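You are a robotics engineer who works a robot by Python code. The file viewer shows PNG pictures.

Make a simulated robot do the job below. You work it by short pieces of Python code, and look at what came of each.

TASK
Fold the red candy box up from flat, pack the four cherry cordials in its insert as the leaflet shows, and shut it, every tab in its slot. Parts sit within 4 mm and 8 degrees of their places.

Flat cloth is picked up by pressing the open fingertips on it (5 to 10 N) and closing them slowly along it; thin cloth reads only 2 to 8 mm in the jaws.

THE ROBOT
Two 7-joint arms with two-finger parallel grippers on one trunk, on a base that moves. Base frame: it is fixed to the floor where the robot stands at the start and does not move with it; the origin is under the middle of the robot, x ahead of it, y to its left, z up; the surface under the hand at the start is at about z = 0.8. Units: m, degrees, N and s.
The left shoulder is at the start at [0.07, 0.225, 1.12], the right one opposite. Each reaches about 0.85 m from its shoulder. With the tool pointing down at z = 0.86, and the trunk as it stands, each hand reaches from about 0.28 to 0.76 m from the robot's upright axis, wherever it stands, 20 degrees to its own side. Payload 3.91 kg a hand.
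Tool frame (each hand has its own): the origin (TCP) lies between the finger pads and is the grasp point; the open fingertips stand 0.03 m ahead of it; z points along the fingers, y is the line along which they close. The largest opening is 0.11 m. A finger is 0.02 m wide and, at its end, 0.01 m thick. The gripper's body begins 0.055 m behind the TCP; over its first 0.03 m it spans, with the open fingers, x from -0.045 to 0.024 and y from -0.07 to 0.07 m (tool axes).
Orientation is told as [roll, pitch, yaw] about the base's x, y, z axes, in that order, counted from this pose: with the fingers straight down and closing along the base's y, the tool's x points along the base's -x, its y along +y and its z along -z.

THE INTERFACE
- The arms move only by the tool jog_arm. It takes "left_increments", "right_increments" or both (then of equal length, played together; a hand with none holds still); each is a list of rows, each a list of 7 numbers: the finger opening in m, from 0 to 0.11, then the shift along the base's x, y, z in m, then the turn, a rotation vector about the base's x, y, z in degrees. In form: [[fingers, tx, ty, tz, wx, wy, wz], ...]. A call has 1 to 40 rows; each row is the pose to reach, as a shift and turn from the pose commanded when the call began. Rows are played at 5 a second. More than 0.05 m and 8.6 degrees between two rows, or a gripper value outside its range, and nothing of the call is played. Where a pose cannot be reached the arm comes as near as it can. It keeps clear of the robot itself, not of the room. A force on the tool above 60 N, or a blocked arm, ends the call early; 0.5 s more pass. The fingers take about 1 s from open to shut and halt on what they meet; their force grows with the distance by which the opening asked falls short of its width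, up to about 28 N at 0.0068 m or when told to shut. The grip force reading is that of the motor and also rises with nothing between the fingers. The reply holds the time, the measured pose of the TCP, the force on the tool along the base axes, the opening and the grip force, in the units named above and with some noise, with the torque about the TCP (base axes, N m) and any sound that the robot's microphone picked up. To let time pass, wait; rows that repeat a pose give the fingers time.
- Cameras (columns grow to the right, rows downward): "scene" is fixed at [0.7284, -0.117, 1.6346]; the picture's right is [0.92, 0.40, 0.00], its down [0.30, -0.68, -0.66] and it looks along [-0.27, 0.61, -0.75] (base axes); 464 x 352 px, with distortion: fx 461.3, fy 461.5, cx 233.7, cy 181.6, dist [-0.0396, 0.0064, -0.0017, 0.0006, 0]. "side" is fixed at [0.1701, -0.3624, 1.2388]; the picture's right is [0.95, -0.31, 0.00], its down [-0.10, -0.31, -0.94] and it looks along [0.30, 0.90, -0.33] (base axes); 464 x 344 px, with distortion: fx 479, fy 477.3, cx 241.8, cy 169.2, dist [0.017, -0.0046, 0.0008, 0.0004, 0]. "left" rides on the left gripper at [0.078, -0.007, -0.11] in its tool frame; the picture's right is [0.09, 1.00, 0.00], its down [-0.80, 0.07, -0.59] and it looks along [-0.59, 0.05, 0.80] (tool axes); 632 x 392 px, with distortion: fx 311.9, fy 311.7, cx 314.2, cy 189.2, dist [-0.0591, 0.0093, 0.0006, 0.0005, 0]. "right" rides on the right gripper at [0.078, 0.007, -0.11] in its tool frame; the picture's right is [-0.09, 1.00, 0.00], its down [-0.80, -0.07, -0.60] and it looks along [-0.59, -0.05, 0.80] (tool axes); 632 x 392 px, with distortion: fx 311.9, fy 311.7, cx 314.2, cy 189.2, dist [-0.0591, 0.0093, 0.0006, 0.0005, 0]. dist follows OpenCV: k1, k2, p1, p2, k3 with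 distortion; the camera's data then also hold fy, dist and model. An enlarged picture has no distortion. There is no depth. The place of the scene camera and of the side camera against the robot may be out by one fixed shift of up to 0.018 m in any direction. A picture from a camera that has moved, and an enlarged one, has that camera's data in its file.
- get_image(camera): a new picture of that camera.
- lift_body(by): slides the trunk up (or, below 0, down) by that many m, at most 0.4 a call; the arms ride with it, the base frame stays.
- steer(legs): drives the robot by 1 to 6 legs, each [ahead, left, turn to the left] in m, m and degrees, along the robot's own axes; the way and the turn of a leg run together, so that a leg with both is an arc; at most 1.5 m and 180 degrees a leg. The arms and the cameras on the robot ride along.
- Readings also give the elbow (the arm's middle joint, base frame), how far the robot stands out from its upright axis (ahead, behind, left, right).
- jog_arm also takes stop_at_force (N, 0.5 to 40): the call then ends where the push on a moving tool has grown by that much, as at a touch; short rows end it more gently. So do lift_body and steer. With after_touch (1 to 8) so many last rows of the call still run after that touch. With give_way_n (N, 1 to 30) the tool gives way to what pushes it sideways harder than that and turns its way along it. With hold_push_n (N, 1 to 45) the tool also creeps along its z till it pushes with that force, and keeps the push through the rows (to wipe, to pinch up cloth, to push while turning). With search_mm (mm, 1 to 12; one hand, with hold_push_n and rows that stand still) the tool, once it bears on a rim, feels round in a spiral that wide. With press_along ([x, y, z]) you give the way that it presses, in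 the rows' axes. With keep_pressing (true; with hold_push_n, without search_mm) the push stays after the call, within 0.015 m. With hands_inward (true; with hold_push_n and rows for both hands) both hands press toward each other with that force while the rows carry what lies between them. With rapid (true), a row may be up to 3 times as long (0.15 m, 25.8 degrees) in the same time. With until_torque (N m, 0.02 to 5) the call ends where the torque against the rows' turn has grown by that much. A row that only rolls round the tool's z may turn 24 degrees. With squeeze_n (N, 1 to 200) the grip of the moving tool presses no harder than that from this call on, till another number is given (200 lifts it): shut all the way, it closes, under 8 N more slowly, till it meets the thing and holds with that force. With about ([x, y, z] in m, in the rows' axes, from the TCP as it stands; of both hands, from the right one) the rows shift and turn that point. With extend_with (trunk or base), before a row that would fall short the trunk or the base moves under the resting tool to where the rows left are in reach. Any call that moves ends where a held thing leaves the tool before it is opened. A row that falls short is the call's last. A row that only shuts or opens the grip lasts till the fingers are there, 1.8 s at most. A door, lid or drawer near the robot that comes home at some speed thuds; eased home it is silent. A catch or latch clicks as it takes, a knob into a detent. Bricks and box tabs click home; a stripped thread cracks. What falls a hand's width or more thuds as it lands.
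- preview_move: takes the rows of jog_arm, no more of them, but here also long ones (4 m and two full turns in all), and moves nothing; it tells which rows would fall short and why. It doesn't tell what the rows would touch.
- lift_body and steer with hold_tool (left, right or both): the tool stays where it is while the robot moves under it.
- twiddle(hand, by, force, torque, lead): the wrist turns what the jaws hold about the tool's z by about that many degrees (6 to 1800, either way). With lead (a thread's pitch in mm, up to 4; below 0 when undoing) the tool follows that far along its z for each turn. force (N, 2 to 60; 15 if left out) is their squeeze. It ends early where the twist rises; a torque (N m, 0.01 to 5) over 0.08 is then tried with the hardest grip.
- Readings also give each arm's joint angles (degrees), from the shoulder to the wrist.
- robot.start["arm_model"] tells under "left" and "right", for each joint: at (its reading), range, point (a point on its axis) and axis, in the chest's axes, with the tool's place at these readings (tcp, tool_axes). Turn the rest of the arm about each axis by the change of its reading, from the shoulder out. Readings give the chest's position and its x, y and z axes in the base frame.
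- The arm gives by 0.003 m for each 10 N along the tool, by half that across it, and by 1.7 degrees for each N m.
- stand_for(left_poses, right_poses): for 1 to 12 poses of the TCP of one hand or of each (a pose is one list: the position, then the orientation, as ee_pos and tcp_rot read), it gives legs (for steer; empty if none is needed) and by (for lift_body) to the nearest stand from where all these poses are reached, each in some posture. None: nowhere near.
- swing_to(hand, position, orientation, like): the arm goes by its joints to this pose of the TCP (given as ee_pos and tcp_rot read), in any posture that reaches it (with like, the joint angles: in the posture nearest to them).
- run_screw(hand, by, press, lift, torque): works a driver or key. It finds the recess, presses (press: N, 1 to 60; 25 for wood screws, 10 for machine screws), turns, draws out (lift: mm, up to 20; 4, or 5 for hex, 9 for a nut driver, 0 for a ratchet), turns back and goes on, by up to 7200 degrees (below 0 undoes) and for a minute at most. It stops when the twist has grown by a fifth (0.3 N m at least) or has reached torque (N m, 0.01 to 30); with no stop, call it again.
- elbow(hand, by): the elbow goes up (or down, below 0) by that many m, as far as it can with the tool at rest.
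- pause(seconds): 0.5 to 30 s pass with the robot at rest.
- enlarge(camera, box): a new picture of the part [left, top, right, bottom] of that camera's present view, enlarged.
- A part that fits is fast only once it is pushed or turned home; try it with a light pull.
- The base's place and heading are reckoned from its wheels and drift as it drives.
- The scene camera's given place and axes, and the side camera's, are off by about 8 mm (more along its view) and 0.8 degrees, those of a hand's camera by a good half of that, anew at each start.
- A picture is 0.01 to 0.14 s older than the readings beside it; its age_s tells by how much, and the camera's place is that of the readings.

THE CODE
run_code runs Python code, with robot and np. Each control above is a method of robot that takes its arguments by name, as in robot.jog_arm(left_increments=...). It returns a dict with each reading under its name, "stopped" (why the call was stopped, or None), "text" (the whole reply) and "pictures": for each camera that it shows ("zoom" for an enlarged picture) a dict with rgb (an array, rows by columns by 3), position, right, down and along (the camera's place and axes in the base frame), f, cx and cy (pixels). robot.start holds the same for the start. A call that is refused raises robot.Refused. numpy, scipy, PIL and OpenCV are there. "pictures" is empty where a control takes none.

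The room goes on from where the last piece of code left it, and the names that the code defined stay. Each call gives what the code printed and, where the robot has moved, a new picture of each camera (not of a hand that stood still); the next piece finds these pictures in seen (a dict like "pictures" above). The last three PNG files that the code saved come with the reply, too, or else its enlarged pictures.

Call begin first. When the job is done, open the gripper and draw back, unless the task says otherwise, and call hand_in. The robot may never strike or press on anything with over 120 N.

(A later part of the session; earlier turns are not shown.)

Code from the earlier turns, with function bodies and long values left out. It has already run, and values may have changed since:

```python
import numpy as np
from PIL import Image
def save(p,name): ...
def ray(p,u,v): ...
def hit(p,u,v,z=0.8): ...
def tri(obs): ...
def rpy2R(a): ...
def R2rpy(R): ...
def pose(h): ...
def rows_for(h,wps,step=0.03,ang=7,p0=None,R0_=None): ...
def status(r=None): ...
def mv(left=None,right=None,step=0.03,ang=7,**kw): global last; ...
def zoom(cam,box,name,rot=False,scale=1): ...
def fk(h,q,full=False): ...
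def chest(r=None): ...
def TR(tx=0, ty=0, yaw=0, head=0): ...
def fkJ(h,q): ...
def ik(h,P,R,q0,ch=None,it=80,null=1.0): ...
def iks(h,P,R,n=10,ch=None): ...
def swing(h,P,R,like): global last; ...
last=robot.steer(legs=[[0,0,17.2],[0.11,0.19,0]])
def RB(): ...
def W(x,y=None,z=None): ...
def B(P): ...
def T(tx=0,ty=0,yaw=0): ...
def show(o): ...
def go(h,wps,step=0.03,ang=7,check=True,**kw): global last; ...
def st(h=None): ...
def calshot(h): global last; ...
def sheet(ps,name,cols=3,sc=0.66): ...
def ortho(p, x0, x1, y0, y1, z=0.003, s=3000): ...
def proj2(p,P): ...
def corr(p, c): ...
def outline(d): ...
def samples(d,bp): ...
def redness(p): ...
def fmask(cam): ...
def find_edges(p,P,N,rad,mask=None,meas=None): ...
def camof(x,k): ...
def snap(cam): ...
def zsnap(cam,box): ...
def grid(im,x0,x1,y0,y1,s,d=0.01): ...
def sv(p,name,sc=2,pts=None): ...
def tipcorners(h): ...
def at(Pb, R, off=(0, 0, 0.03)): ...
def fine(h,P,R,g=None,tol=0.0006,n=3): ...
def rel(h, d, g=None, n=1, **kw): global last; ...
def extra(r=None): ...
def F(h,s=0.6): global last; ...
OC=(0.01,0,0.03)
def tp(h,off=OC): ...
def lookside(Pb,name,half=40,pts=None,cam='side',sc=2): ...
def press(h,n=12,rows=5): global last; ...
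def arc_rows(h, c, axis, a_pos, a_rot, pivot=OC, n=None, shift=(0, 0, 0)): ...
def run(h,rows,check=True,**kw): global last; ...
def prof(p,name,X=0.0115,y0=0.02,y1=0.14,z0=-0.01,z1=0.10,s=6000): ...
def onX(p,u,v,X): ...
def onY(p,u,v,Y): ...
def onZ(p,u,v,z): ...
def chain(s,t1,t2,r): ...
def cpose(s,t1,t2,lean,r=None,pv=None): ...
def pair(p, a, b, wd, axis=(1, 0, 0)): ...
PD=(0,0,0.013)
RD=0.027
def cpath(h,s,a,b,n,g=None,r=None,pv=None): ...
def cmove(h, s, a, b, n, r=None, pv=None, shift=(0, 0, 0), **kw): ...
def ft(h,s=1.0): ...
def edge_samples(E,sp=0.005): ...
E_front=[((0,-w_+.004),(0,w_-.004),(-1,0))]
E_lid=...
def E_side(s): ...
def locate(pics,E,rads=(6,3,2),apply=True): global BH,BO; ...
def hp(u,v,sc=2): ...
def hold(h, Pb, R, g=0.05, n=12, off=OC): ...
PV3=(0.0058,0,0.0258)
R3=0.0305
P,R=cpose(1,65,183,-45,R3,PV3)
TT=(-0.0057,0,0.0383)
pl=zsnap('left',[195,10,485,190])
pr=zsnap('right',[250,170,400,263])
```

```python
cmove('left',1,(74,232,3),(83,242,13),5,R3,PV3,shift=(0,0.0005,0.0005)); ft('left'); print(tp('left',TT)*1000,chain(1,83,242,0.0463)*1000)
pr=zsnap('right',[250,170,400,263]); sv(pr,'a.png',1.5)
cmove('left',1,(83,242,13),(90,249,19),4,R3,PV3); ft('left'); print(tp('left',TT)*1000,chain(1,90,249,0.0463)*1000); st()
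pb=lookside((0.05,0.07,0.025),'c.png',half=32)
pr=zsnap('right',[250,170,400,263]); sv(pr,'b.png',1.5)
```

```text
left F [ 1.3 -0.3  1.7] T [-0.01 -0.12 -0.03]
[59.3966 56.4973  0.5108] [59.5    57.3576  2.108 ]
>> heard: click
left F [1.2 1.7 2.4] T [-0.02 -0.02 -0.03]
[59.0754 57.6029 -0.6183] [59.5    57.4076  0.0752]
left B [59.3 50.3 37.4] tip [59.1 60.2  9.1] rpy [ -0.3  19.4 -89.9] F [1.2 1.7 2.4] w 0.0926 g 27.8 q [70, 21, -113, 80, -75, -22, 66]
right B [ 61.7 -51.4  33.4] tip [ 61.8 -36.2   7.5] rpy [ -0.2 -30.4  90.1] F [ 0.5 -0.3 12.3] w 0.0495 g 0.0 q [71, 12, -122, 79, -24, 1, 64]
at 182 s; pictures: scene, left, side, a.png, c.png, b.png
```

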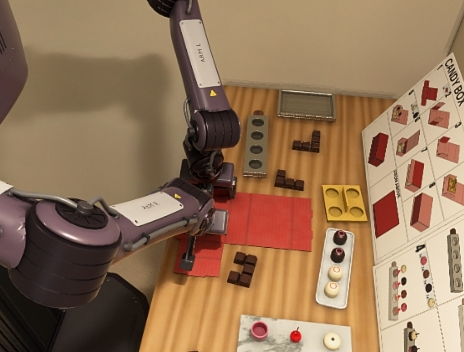

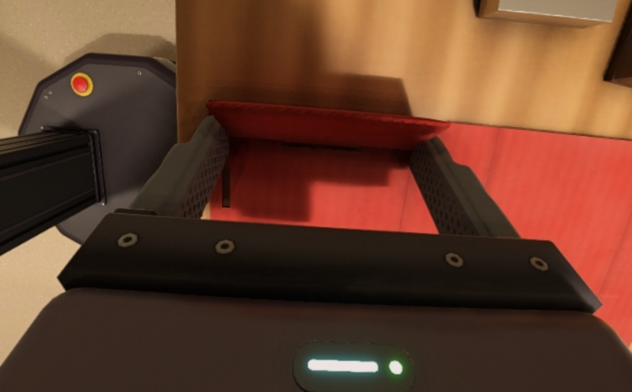

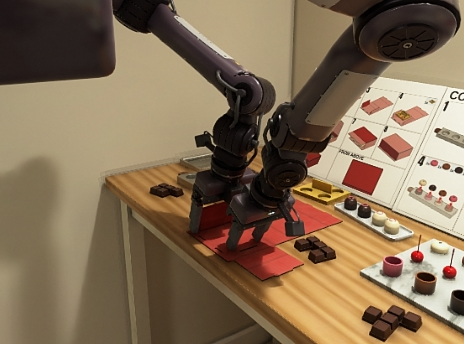

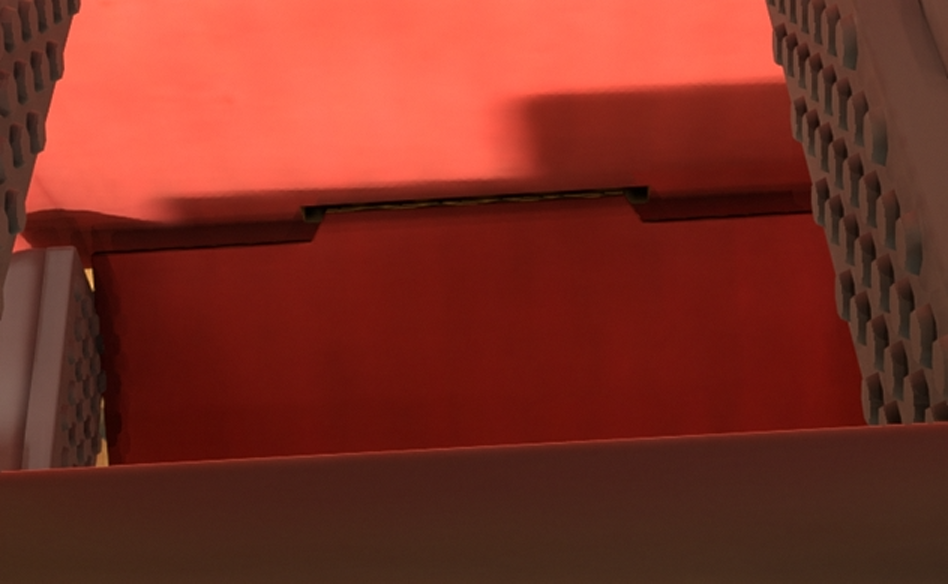

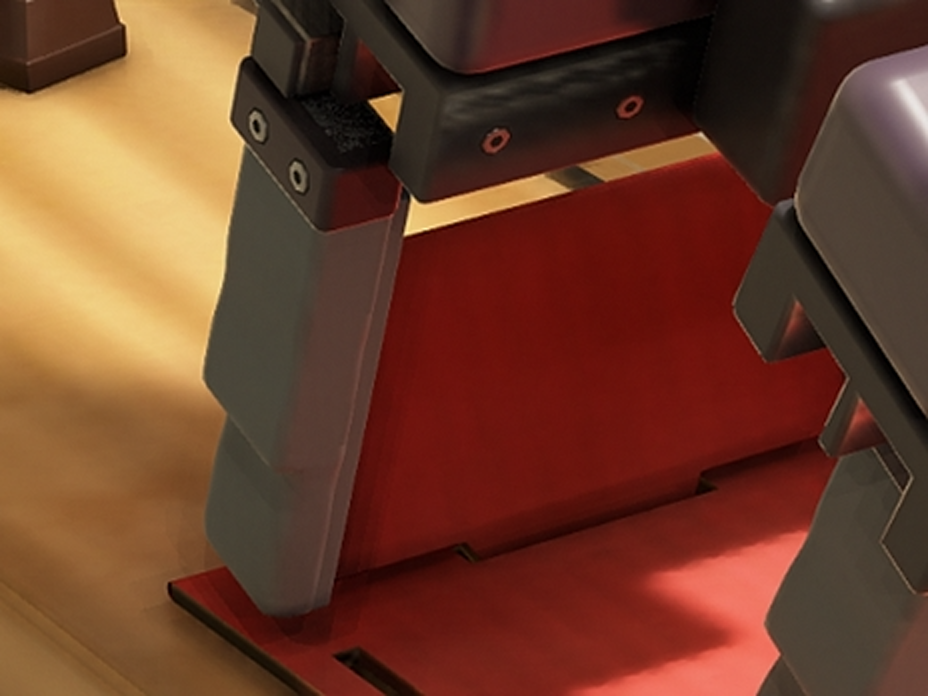

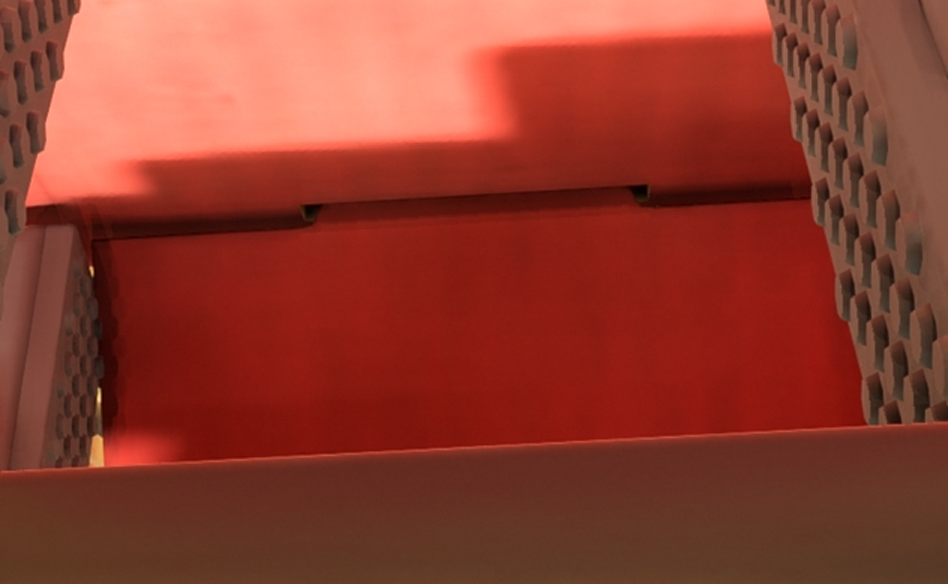

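```python
rel('left',(0,0,0),g=0.108,n=3); extra()
Rl=T(-5,0,-90); go('left',[(at((0.059,0.062,0.03),T(5,0,-90)),T(5,0,-90)),(at((0.059,0.07,0.08),Rl),Rl)],step=0.012); st()
pb=lookside((0.05,0.07,0.025),'c.png',half=32)
pl=snap('left'); sv(pl,'a.png',2)
```

```text
left B [ 57.3  72.2 110.2] tip [57.5 69.5 80.3] rpy [  0.4  -5.2 -90.1] F [ 1.3 -0.3 -1.3] w 0.1075 g 0.0 q [77, 49, -106, 103, -61, -11, 51]
right B [ 61.7 -51.4  33.4] tip [ 61.8 -36.3   7.5] rpy [ -0.2 -30.3  90.1] F [ 0.2 -0.2 13.3] w 0.0495 g 0.1 q [71, 12, -122, 78, -24, 1, 64]
at 186 s; pictures: scene, left, side, c.png, a.png
```

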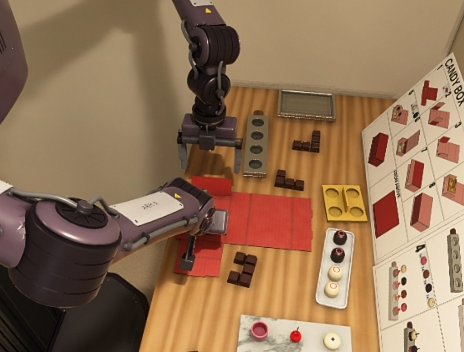

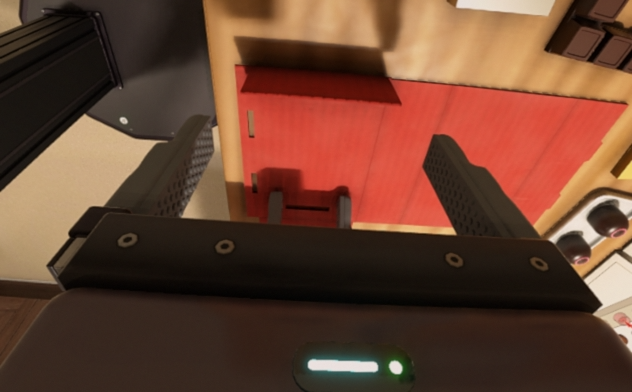

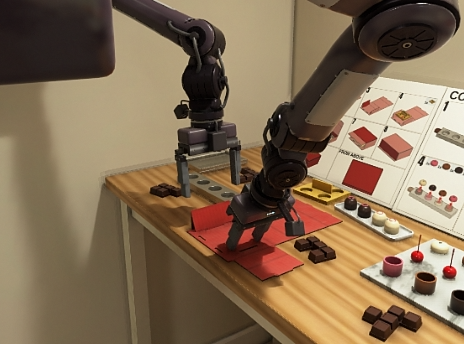

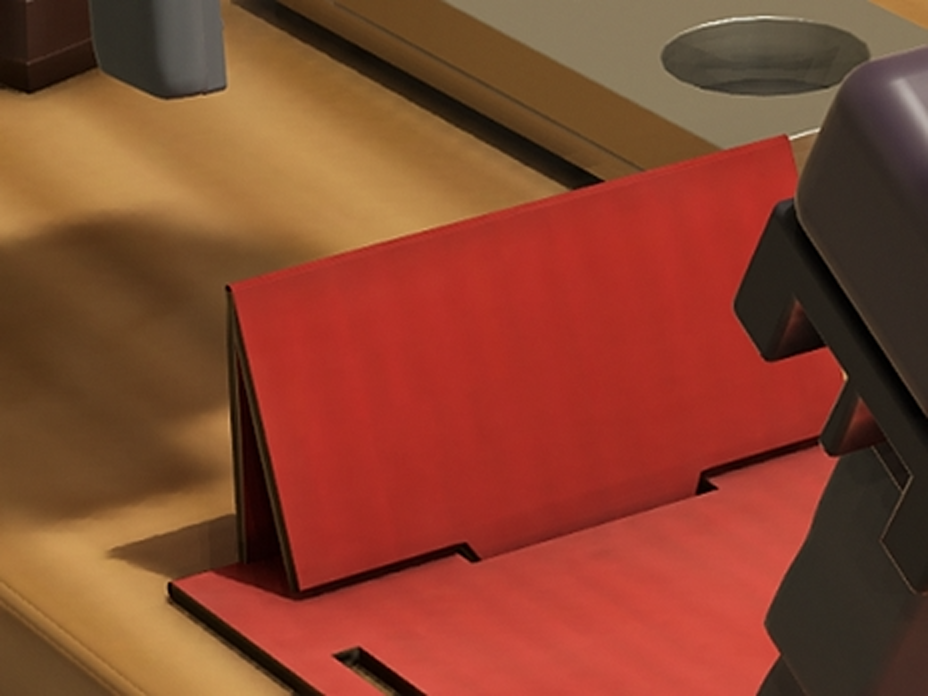

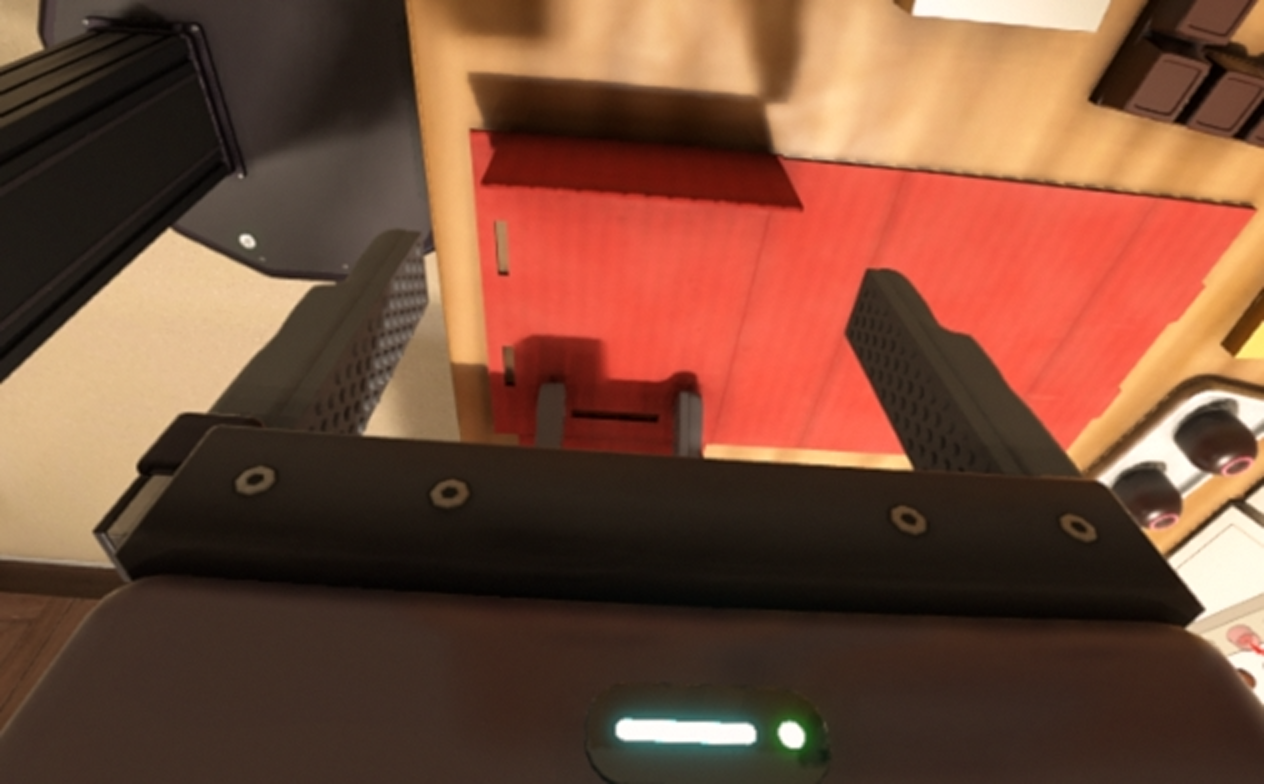

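```python
rel('right',(0,-0.01,0.05),n=5)
Rr=T(10,0,90); go('right',[(at((0.059,-0.15,0.08),Rr),Rr,0.104)])
locate([snap('scene'),snap('left'),snap('right')],E_front+E_lid+E_side(-1))
Rl=T(-28,0,-90)
go('left',[(at((0.059,0.034,0.075),Rl,OC),Rl,0.05)]); go('left',[(at((0.059,0.034,0.03),Rl,OC),Rl,0.05)],step=0.01)
hold('left',(0.059,0.035,0.003),Rl)
pr=snap('right'); locate([pr],E_front+E_lid+E_side(-1),apply=False)
Image.fromarray(grid(ortho(pr,0.0,0.20,-0.22,-0.04,z=0,s=4000),0,0.2,-0.22,-0.04,4000)).save('a.png'); st()
```

```text
locate: shift [-0.1 -1.3] turn 0.42 n [111, 72, 76] med 0.15
left B [59.3 40.2 32.8] tip [59.5 26.   6.4] rpy [  0.3 -28.3 -90. ] F [-2.6  0.3 11.8] w 0.0496 g 0.7 q [62, 51, -106, 90, -35, 6, 35]
locate: shift [ 0.8 -0.6] turn -0.4 n [76] med 0.22
left B [59.3 40.2 32.8] tip [59.5 26.   6.4] rpy [  0.3 -28.3 -90. ] F [-2.6  0.3 11.8] w 0.0496 g 0.7 q [62, 51, -106, 90, -35, 6, 35]
right B [  55.  -156.   107.8] tip [  55.1 -150.9   78.2] rpy [-0.1 -9.8 89.4] F [-0.5  0.2  0.3] w 0.1035 g 0.0 q [89, 19, -123, 97, -47, -3, 76]
at 195 s; pictures: scene, right, left, side, a.png
```

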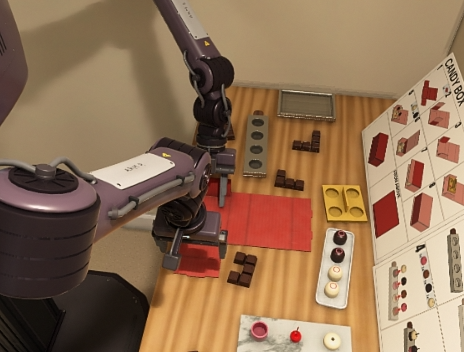

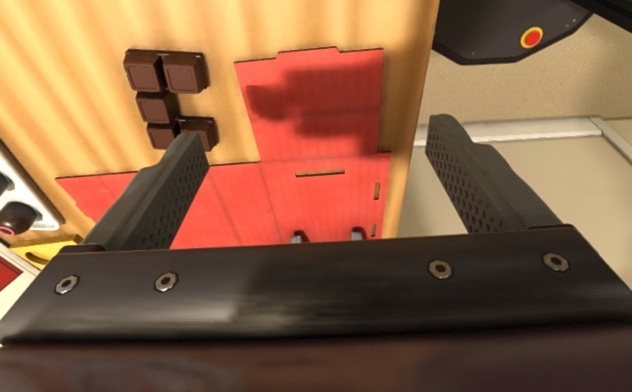

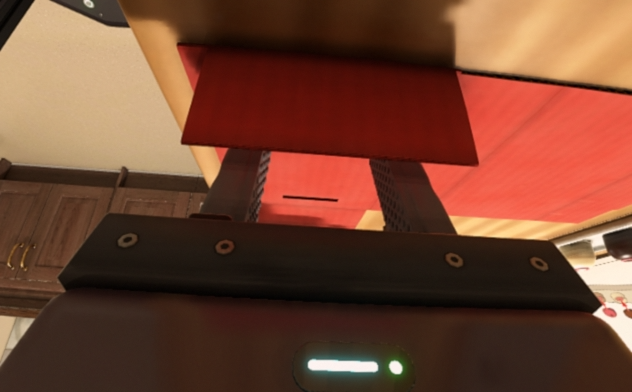

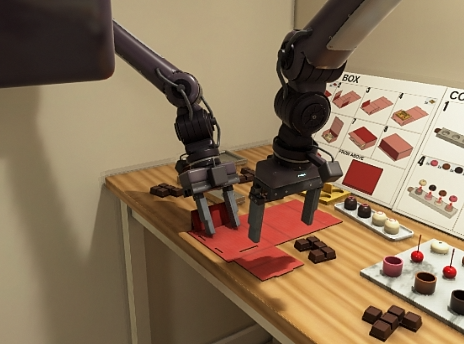

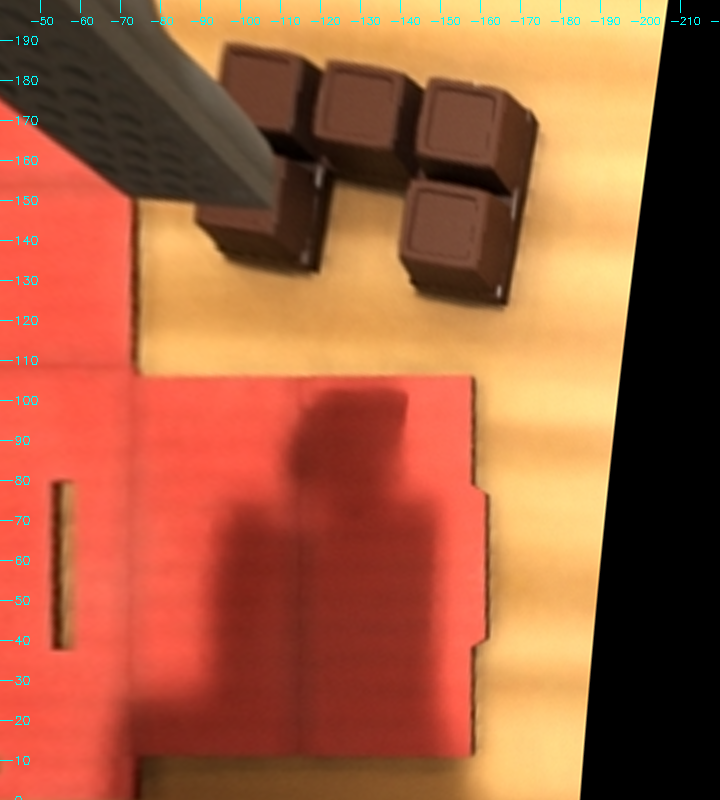

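```python
locate([pr],E_front+E_lid+E_side(-1))
Rr=T(30,0,90); XM=0.0585
go('right',[(at((0.057,-0.153,0.04),Rr,OC),Rr,0.103)])
fine('right',at((0.0575,-0.153,0.022),Rr,OC),Rr); print(tp('right')*1000)
go('right',[(at((0.0575,-0.153,0.008),Rr,OC),Rr)],step=0.004); print(tp('right')*1000); st()
pr=snap('right'); sv(pr,'a.png',2)
pb=lookside((0.06,-0.13,0.02),'b.png',half=50)
```

```text
locate: shift [ 0.8 -0.6] turn -0.4 n [76] med 0.22
[  59.9065 -154.5089   21.1304]
[  55.8317 -151.7801    7.4304]
left B [58.4 41.1 32.8] tip [58.6 26.9  6.4] rpy [  0.2 -28.3 -89.6] F [-3.   1.4 11. ] w 0.0496 g 1.0 q [62, 50, -106, 90, -35, 6, 35]
right B [  55.8 -158.2   38.4] tip [  55.8 -143.1   12.4] rpy [ -0.  -30.1  90.1] F [-0.2 -1.1  0.1] w 0.1035 g 0.0 q [75, 29, -125, 89, -22, 4, 57]
at 199 s; pictures: scene, right, side, a.png, b.png
```

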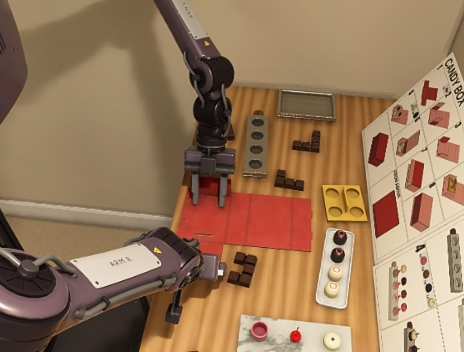

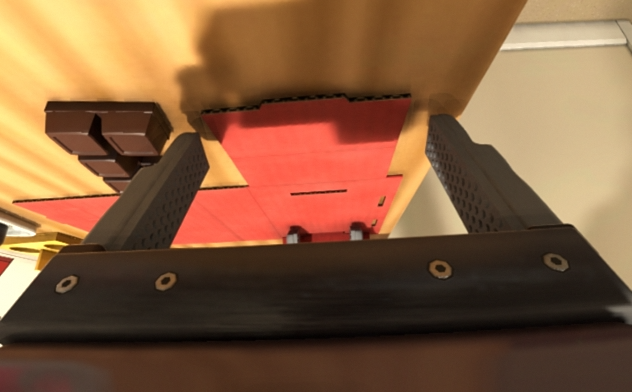

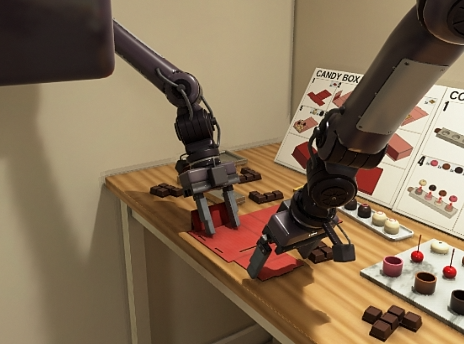

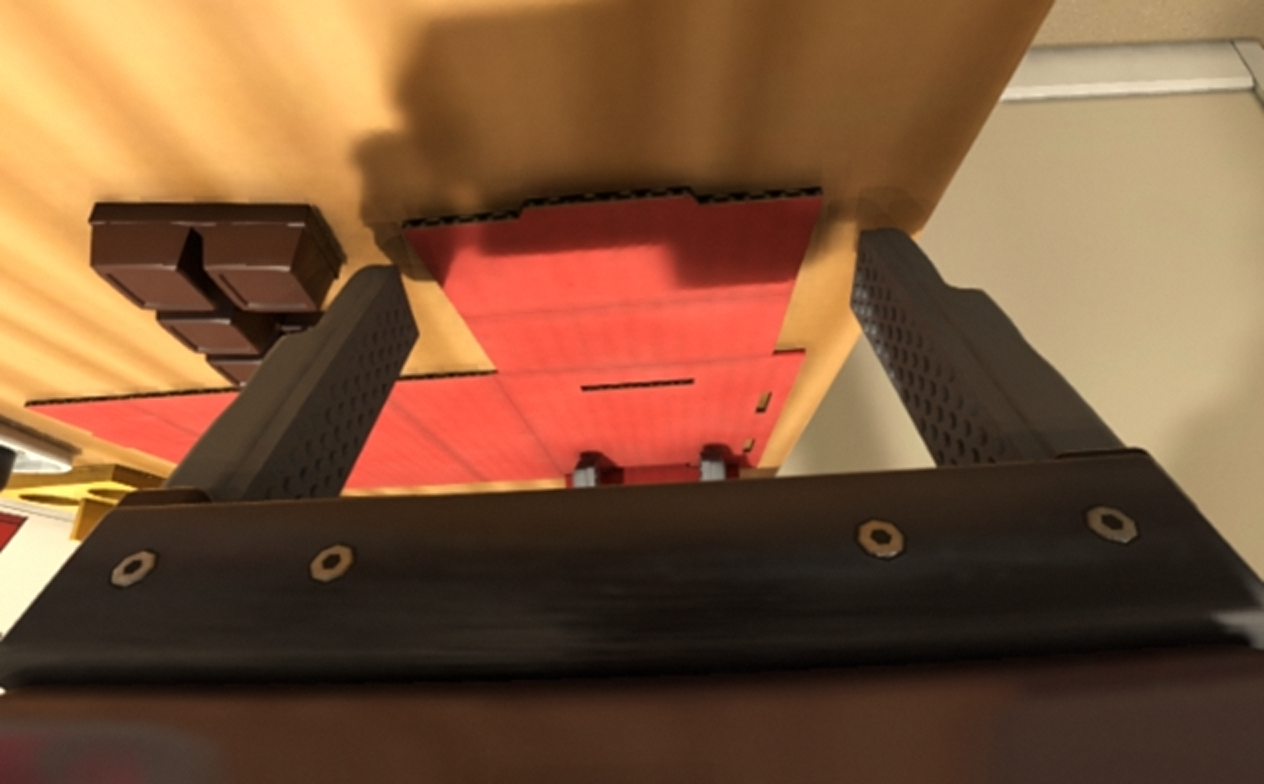

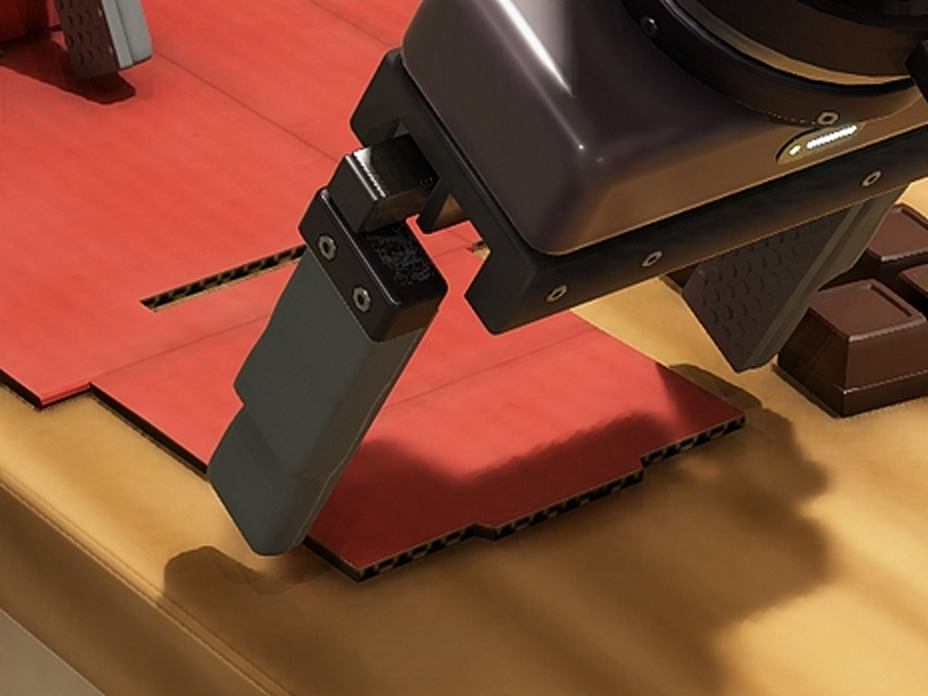

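```python
rel('right',(0.0015,-0.001,-0.005),n=3); print(tp('right')*1000)
for i in range(8):
    f=F('right'); print(tp('right')*1000,f)
    if f[2]>1.8: break
    rel('right',(0,0,-0.0008))
rel('right',(0,0,0),g=0.085,n=4,squeeze_n=15); st(); print(tp('right')*1000)
assert 0.091<last['right_grip_width']<0.096 and (np.array(last['left_ft_force'])[2]>8)
run('right',arc_rows('right',(0.059,-0.074,0.002),(1,0,0),-33,-33,shift=(0,0,0.001))); st('right'); ft('right')
pb=lookside((0.06,-0.10,0.03),'b.png',half=50)
```

```text
[  59.1334 -153.3235    3.7304]
[  59.0267 -153.2939    3.7304] [ 0.5798 -0.4938 -0.4   ]
[  59.0267 -153.2939    3.7304] [0.1843 0.2569 0.3   ]
[  58.3056 -153.5939    0.4304] [ 0.2569 -0.1843 -0.6   ]
[  57.8643 -153.6665   -0.0696] [0.0592 0.191  1.2   ]
[  57.8643 -153.6665   -0.0696] [ 0.1748 -0.787  -0.6   ]
[  56.3265 -154.2368   -1.3696] [-0.767  -1.1233  1.    ]
[  56.3265 -154.2368   -1.3696] [ 0.5273 -1.001   3.6   ]
left B [58.5 41.  32.8] tip [58.6 26.8  6.4] rpy [  0.1 -28.2 -89.8] F [-1.6  1.1 11.6] w 0.0496 g 0.7 q [62, 50, -106, 90, -35, 6, 35]
right B [  57.3 -158.8   30.3] tip [  57.4 -144.     4.2] rpy [  0.  -29.7  89.7] F [ 2.4 -0.6  3.2] w 0.0931 g 13.2 q [74, 29, -125, 88, -21, 3, 57]
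[  57.3442 -152.6613   -0.7135]
right B [  58.  -131.6   72.3] tip [  58.  -133.3   42.3] rpy [-0.1  3.3 89.7] F [ 1.9 -1.1 -1.7] w 0.0931 g 13.0 q [83, 3, -123, 82, -59, -3, 80]
right F [ 2.  -1.9 -0.8] T [-0.08 -0.04  0.04]
at 213 s; pictures: scene, right, side, b.png
```

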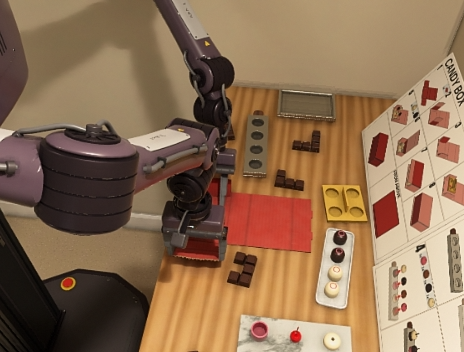

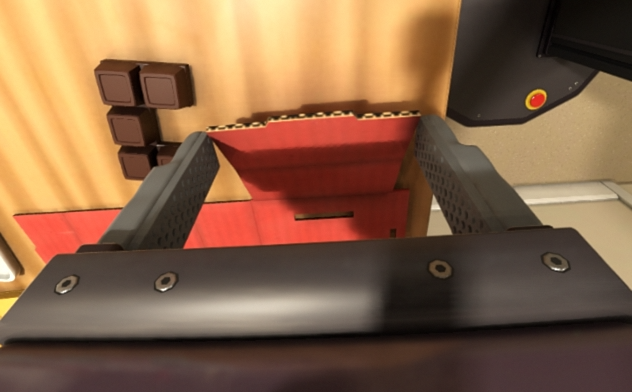

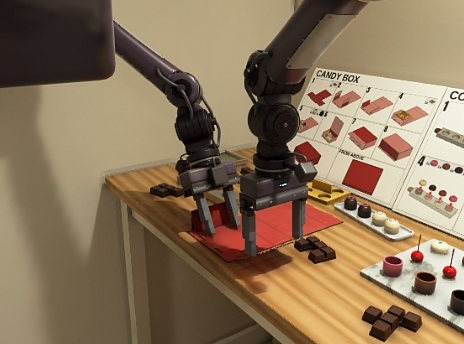

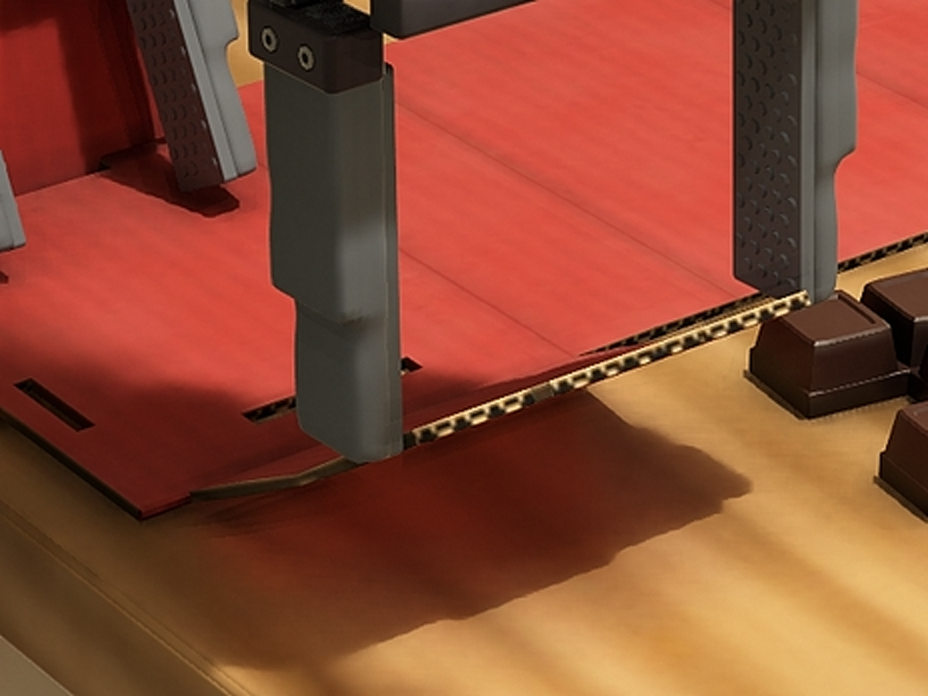

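```python
run('right',arc_rows('right',(0.059,-0.074,0.002),(1,0,0),-35,0,shift=(0.0003,0,-0.0005))); st('right'); ft('right')
run('right',arc_rows('right',(0.059,-0.074,0.002),(1,0,0),-36,0,shift=(0,0,-0.0008))); st(); ft('right')
rel('right',(0,0,0),g=0.108,n=3)
P,R=cpose(-1,68,68,-25); go('right',[(P,R)]); st('right')
pr=snap('right'); sv(pr,'a.png',2)
pb=lookside((0.06,-0.09,0.04),'b.png',half=50)
```

```text
right B [ 57.8 -94.  103. ] tip [ 57.9 -95.7  73. ] rpy [-0.1  3.3 89.9] F [-1.1 -1.8 -1.6] w 0.0931 g 13.2 q [85, -2, -120, 80, -63, 0, 83]
right F [-0.9 -0.5 -1.5] T [-0.05  0.01  0.07]
left B [59.4 41.6 33.7] tip [59.5 27.4  7.3] rpy [  0.2 -28.4 -89.8] F [-2.1  1.4 11.3] w 0.0495 g 0.2 q [62, 50, -106, 89, -35, 5, 35]
right B [ 59.4 -45.1 108.6] tip [ 59.5 -46.8  78.6] rpy [-0.2  3.3 89.8] F [ 2.4 -1.4  3. ] w 0.0931 g 13.2 q [84, -10, -119, 71, -65, 2, 83]
right F [ 1.1 -1.   3.8] T [-0.15  0.03 -0.02]
right B [  59.6 -106.9  100.1] tip [ 59.6 -94.3  72.9] rpy [ -0.1 -24.9  90.2] F [-0.1  0.3 -0.9] w 0.108 g 0.1 q [80, 23, -119, 94, -35, -2, 67]
at 223 s; pictures: scene, right, side, a.png, b.png
```

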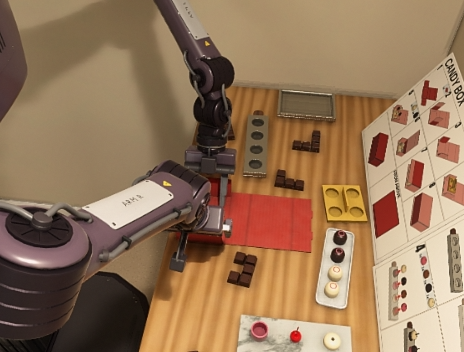

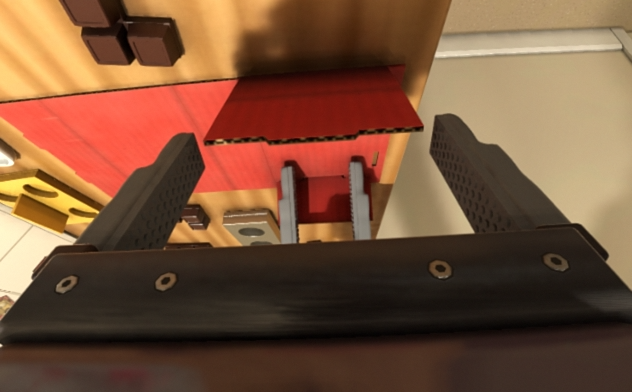

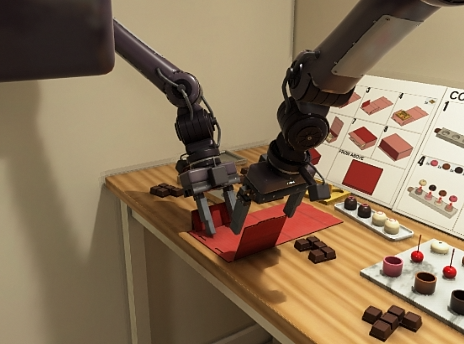

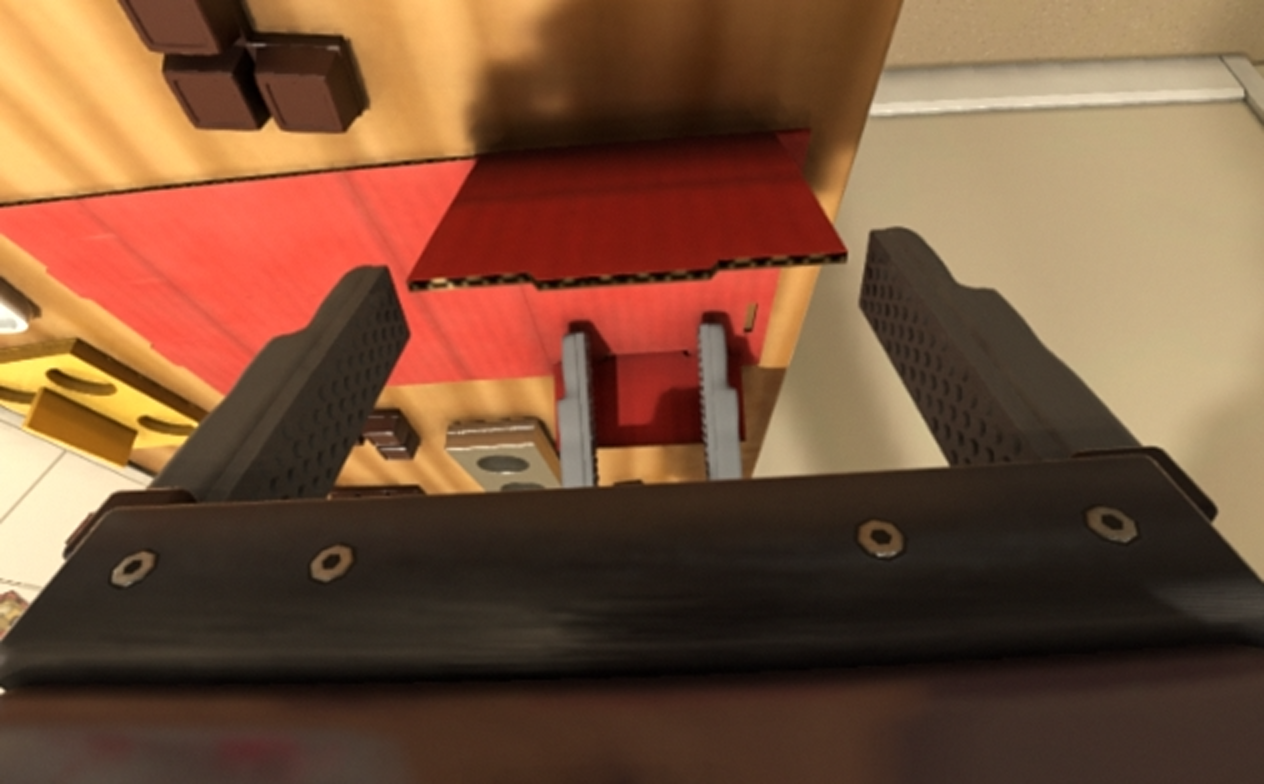

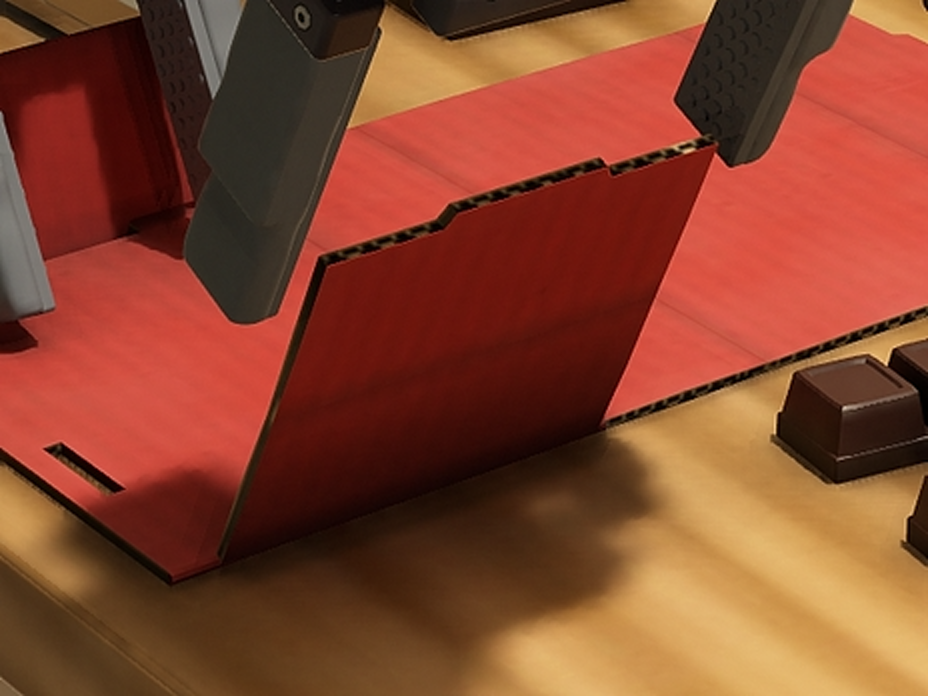

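```python
locate([pr],E_front+E_lid)
a,b=pair(pr,hp(847,259),hp(408,287),0.0945); t=np.degrees(np.arctan2((a+b)[2]/2-1.5,-(a+b)[1]/2-74)); print(a,b,t,np.hypot((a+b)[2]/2-1.5,-(a+b)[1]/2-74))
XM=(a[0]+b[0])/2000; L1=0.0425
def fine(h,P,R,g=None,tol=0.0011,n=3):
    for i in range(n):
        p,r=pose(h); e=np.linalg.norm(p-P)
        if i and e<tol: break
        k=1 if (i==0 and e>0.004) else 0.5
        go(h,[(p+(P-p)*k,R,g)],check=(i==0),step=0.01)
P,R=cpose(-1,t,t,-37,RD,PD)
go('right',[(P,R)],step=0.008); fine('right',P,R); print(tp('right',PD)*1000,chain(-1,t,t,RD)*1000)
rel('right',(0,0,0),g=0.08,n=4,squeeze_n=200); st()
assert 0.091<last['right_grip_width']<0.096
cmove('right',-1,(t,t,-37),(63,t+22,-15),8,RD,PD,shift=(0,0,-0.0005)); st('right'); ft('right')
pb=lookside((0.06,-0.09,0.04),'b.png',half=50)
```

```text
locate: shift [0.3 0.7] turn 0.04 n [75] med 0.2
[  11.2416 -106.4364   79.9487] [ 105.7415 -106.5054   79.861 ] 67.50339947151276 84.8627469161679
[  57.5863 -102.199    66.2905] [  58.4916 -100.5927   65.7112]
left B [59.3 40.7 33.7] tip [59.4 26.5  7.3] rpy [  0.2 -28.3 -89.9] F [-0.2  1.5 10.7] w 0.05 g 0.5 q [62, 50, -106, 89, -35, 6, 35]
right B [  58.8 -107.4   77.1] tip [ 58.9 -89.4  53.1] rpy [ -0.3 -37.   90.2] F [1.7 0.1 0.8] w 0.0931 g 28.0 q [74, 29, -120, 91, -21, 4, 58]
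right B [ 57.2 -96.9  78.3] tip [ 57.5 -88.9  49.4] rpy [ -0.4 -15.4  89.9] F [0.2 3.4 0.2] w 0.0931 g 28.1 q [80, 14, -119, 88, -43, -5, 71]
right F [ 0.3  2.7 -0.3] T [ 0.25 -0.23 -0.04]
at 231 s; pictures: scene, right, side, b.png
```

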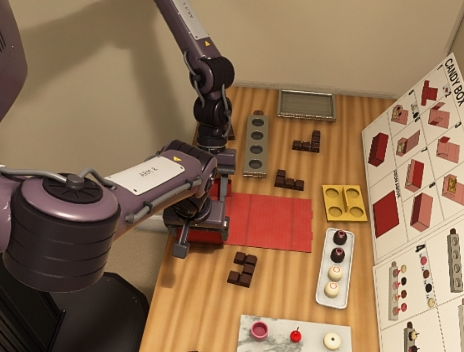

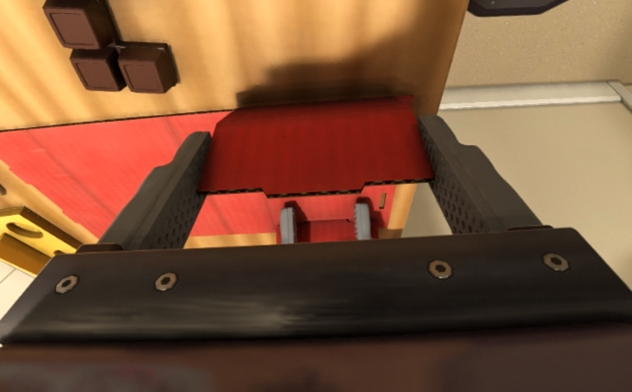

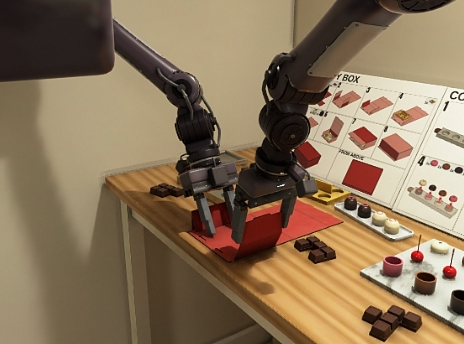

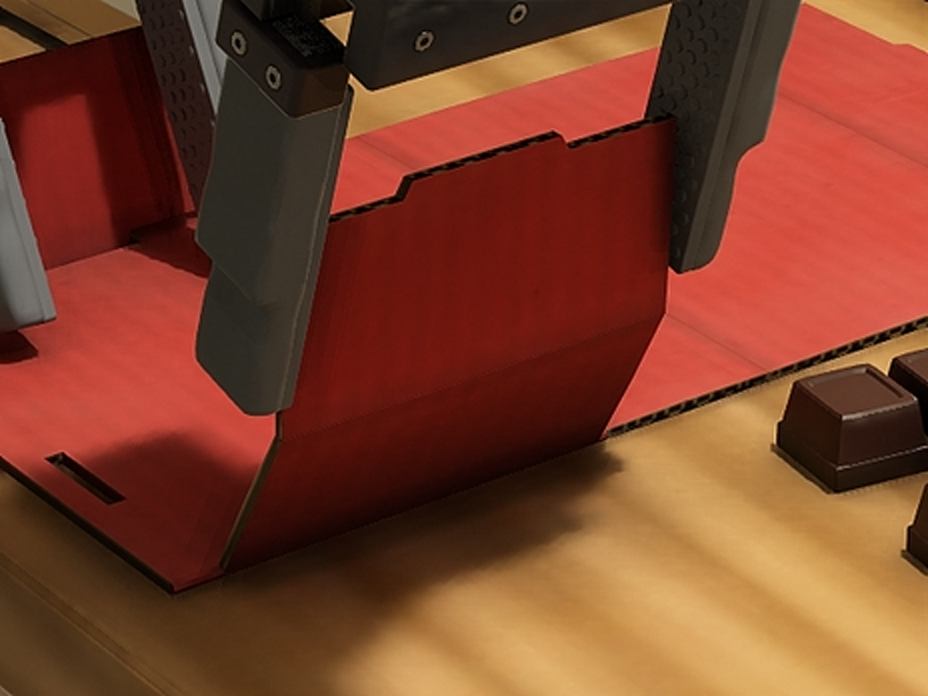

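```python
cmove('right',-1,(63,t+22,-15),(56,t+40,3),6,RD,PD); st('right'); ft('right')
cmove('right',-1,(56,t+40,3),(43,t+53,16),7,RD,PD); st(); ft('right')
rel('right',(0,0,0),g=0.108,n=3)
P,R=cpose(-1,70,100,-10); go('right',[(P+[0,0,0.005],R)]); st('right')
pr=snap('right'); sv(pr,'a.png',2)
pb=lookside((0.06,-0.09,0.04),'b.png',half=50)
```

```text
right B [ 58.4 -89.7  75.1] tip [ 58.6 -91.2  45.1] rpy [-0.4  2.8 90.1] F [1.2 4.2 0.8] w 0.0931 g 28.2 q [81, -3, -121, 75, -61, -2, 80]
right F [ 2.3  3.4 -0.6] T [ 0.27 -0.23 -0.01]
left B [59.3 40.4 33.7] tip [59.5 26.   7.4] rpy [  0.3 -28.6 -89.8] F [-0.2 -0.8 12.5] w 0.05 g 0.1 q [61, 50, -106, 89, -35, 6, 35]
right B [ 59.  -86.3  65.8] tip [ 59.1 -94.4  36.9] rpy [-0.3 15.7 89.9] F [-0.6  2.6  2.3] w 0.0931 g 28.1 q [77, -17, -126, 58, -72, 2, 79]
right F [-1.4  1.7  1.1] T [ 0.13 -0.27  0.02]
right B [ 57.6 -80.6 109.2] tip [ 57.6 -75.4  79.6] rpy [ 0.  -9.9 90.2] F [-0.1 -0.3  0. ] w 0.1081 g 0.1 q [84, 8, -117, 87, -53, -3, 78]
at 238 s; pictures: scene, right, side, a.png, b.png
```

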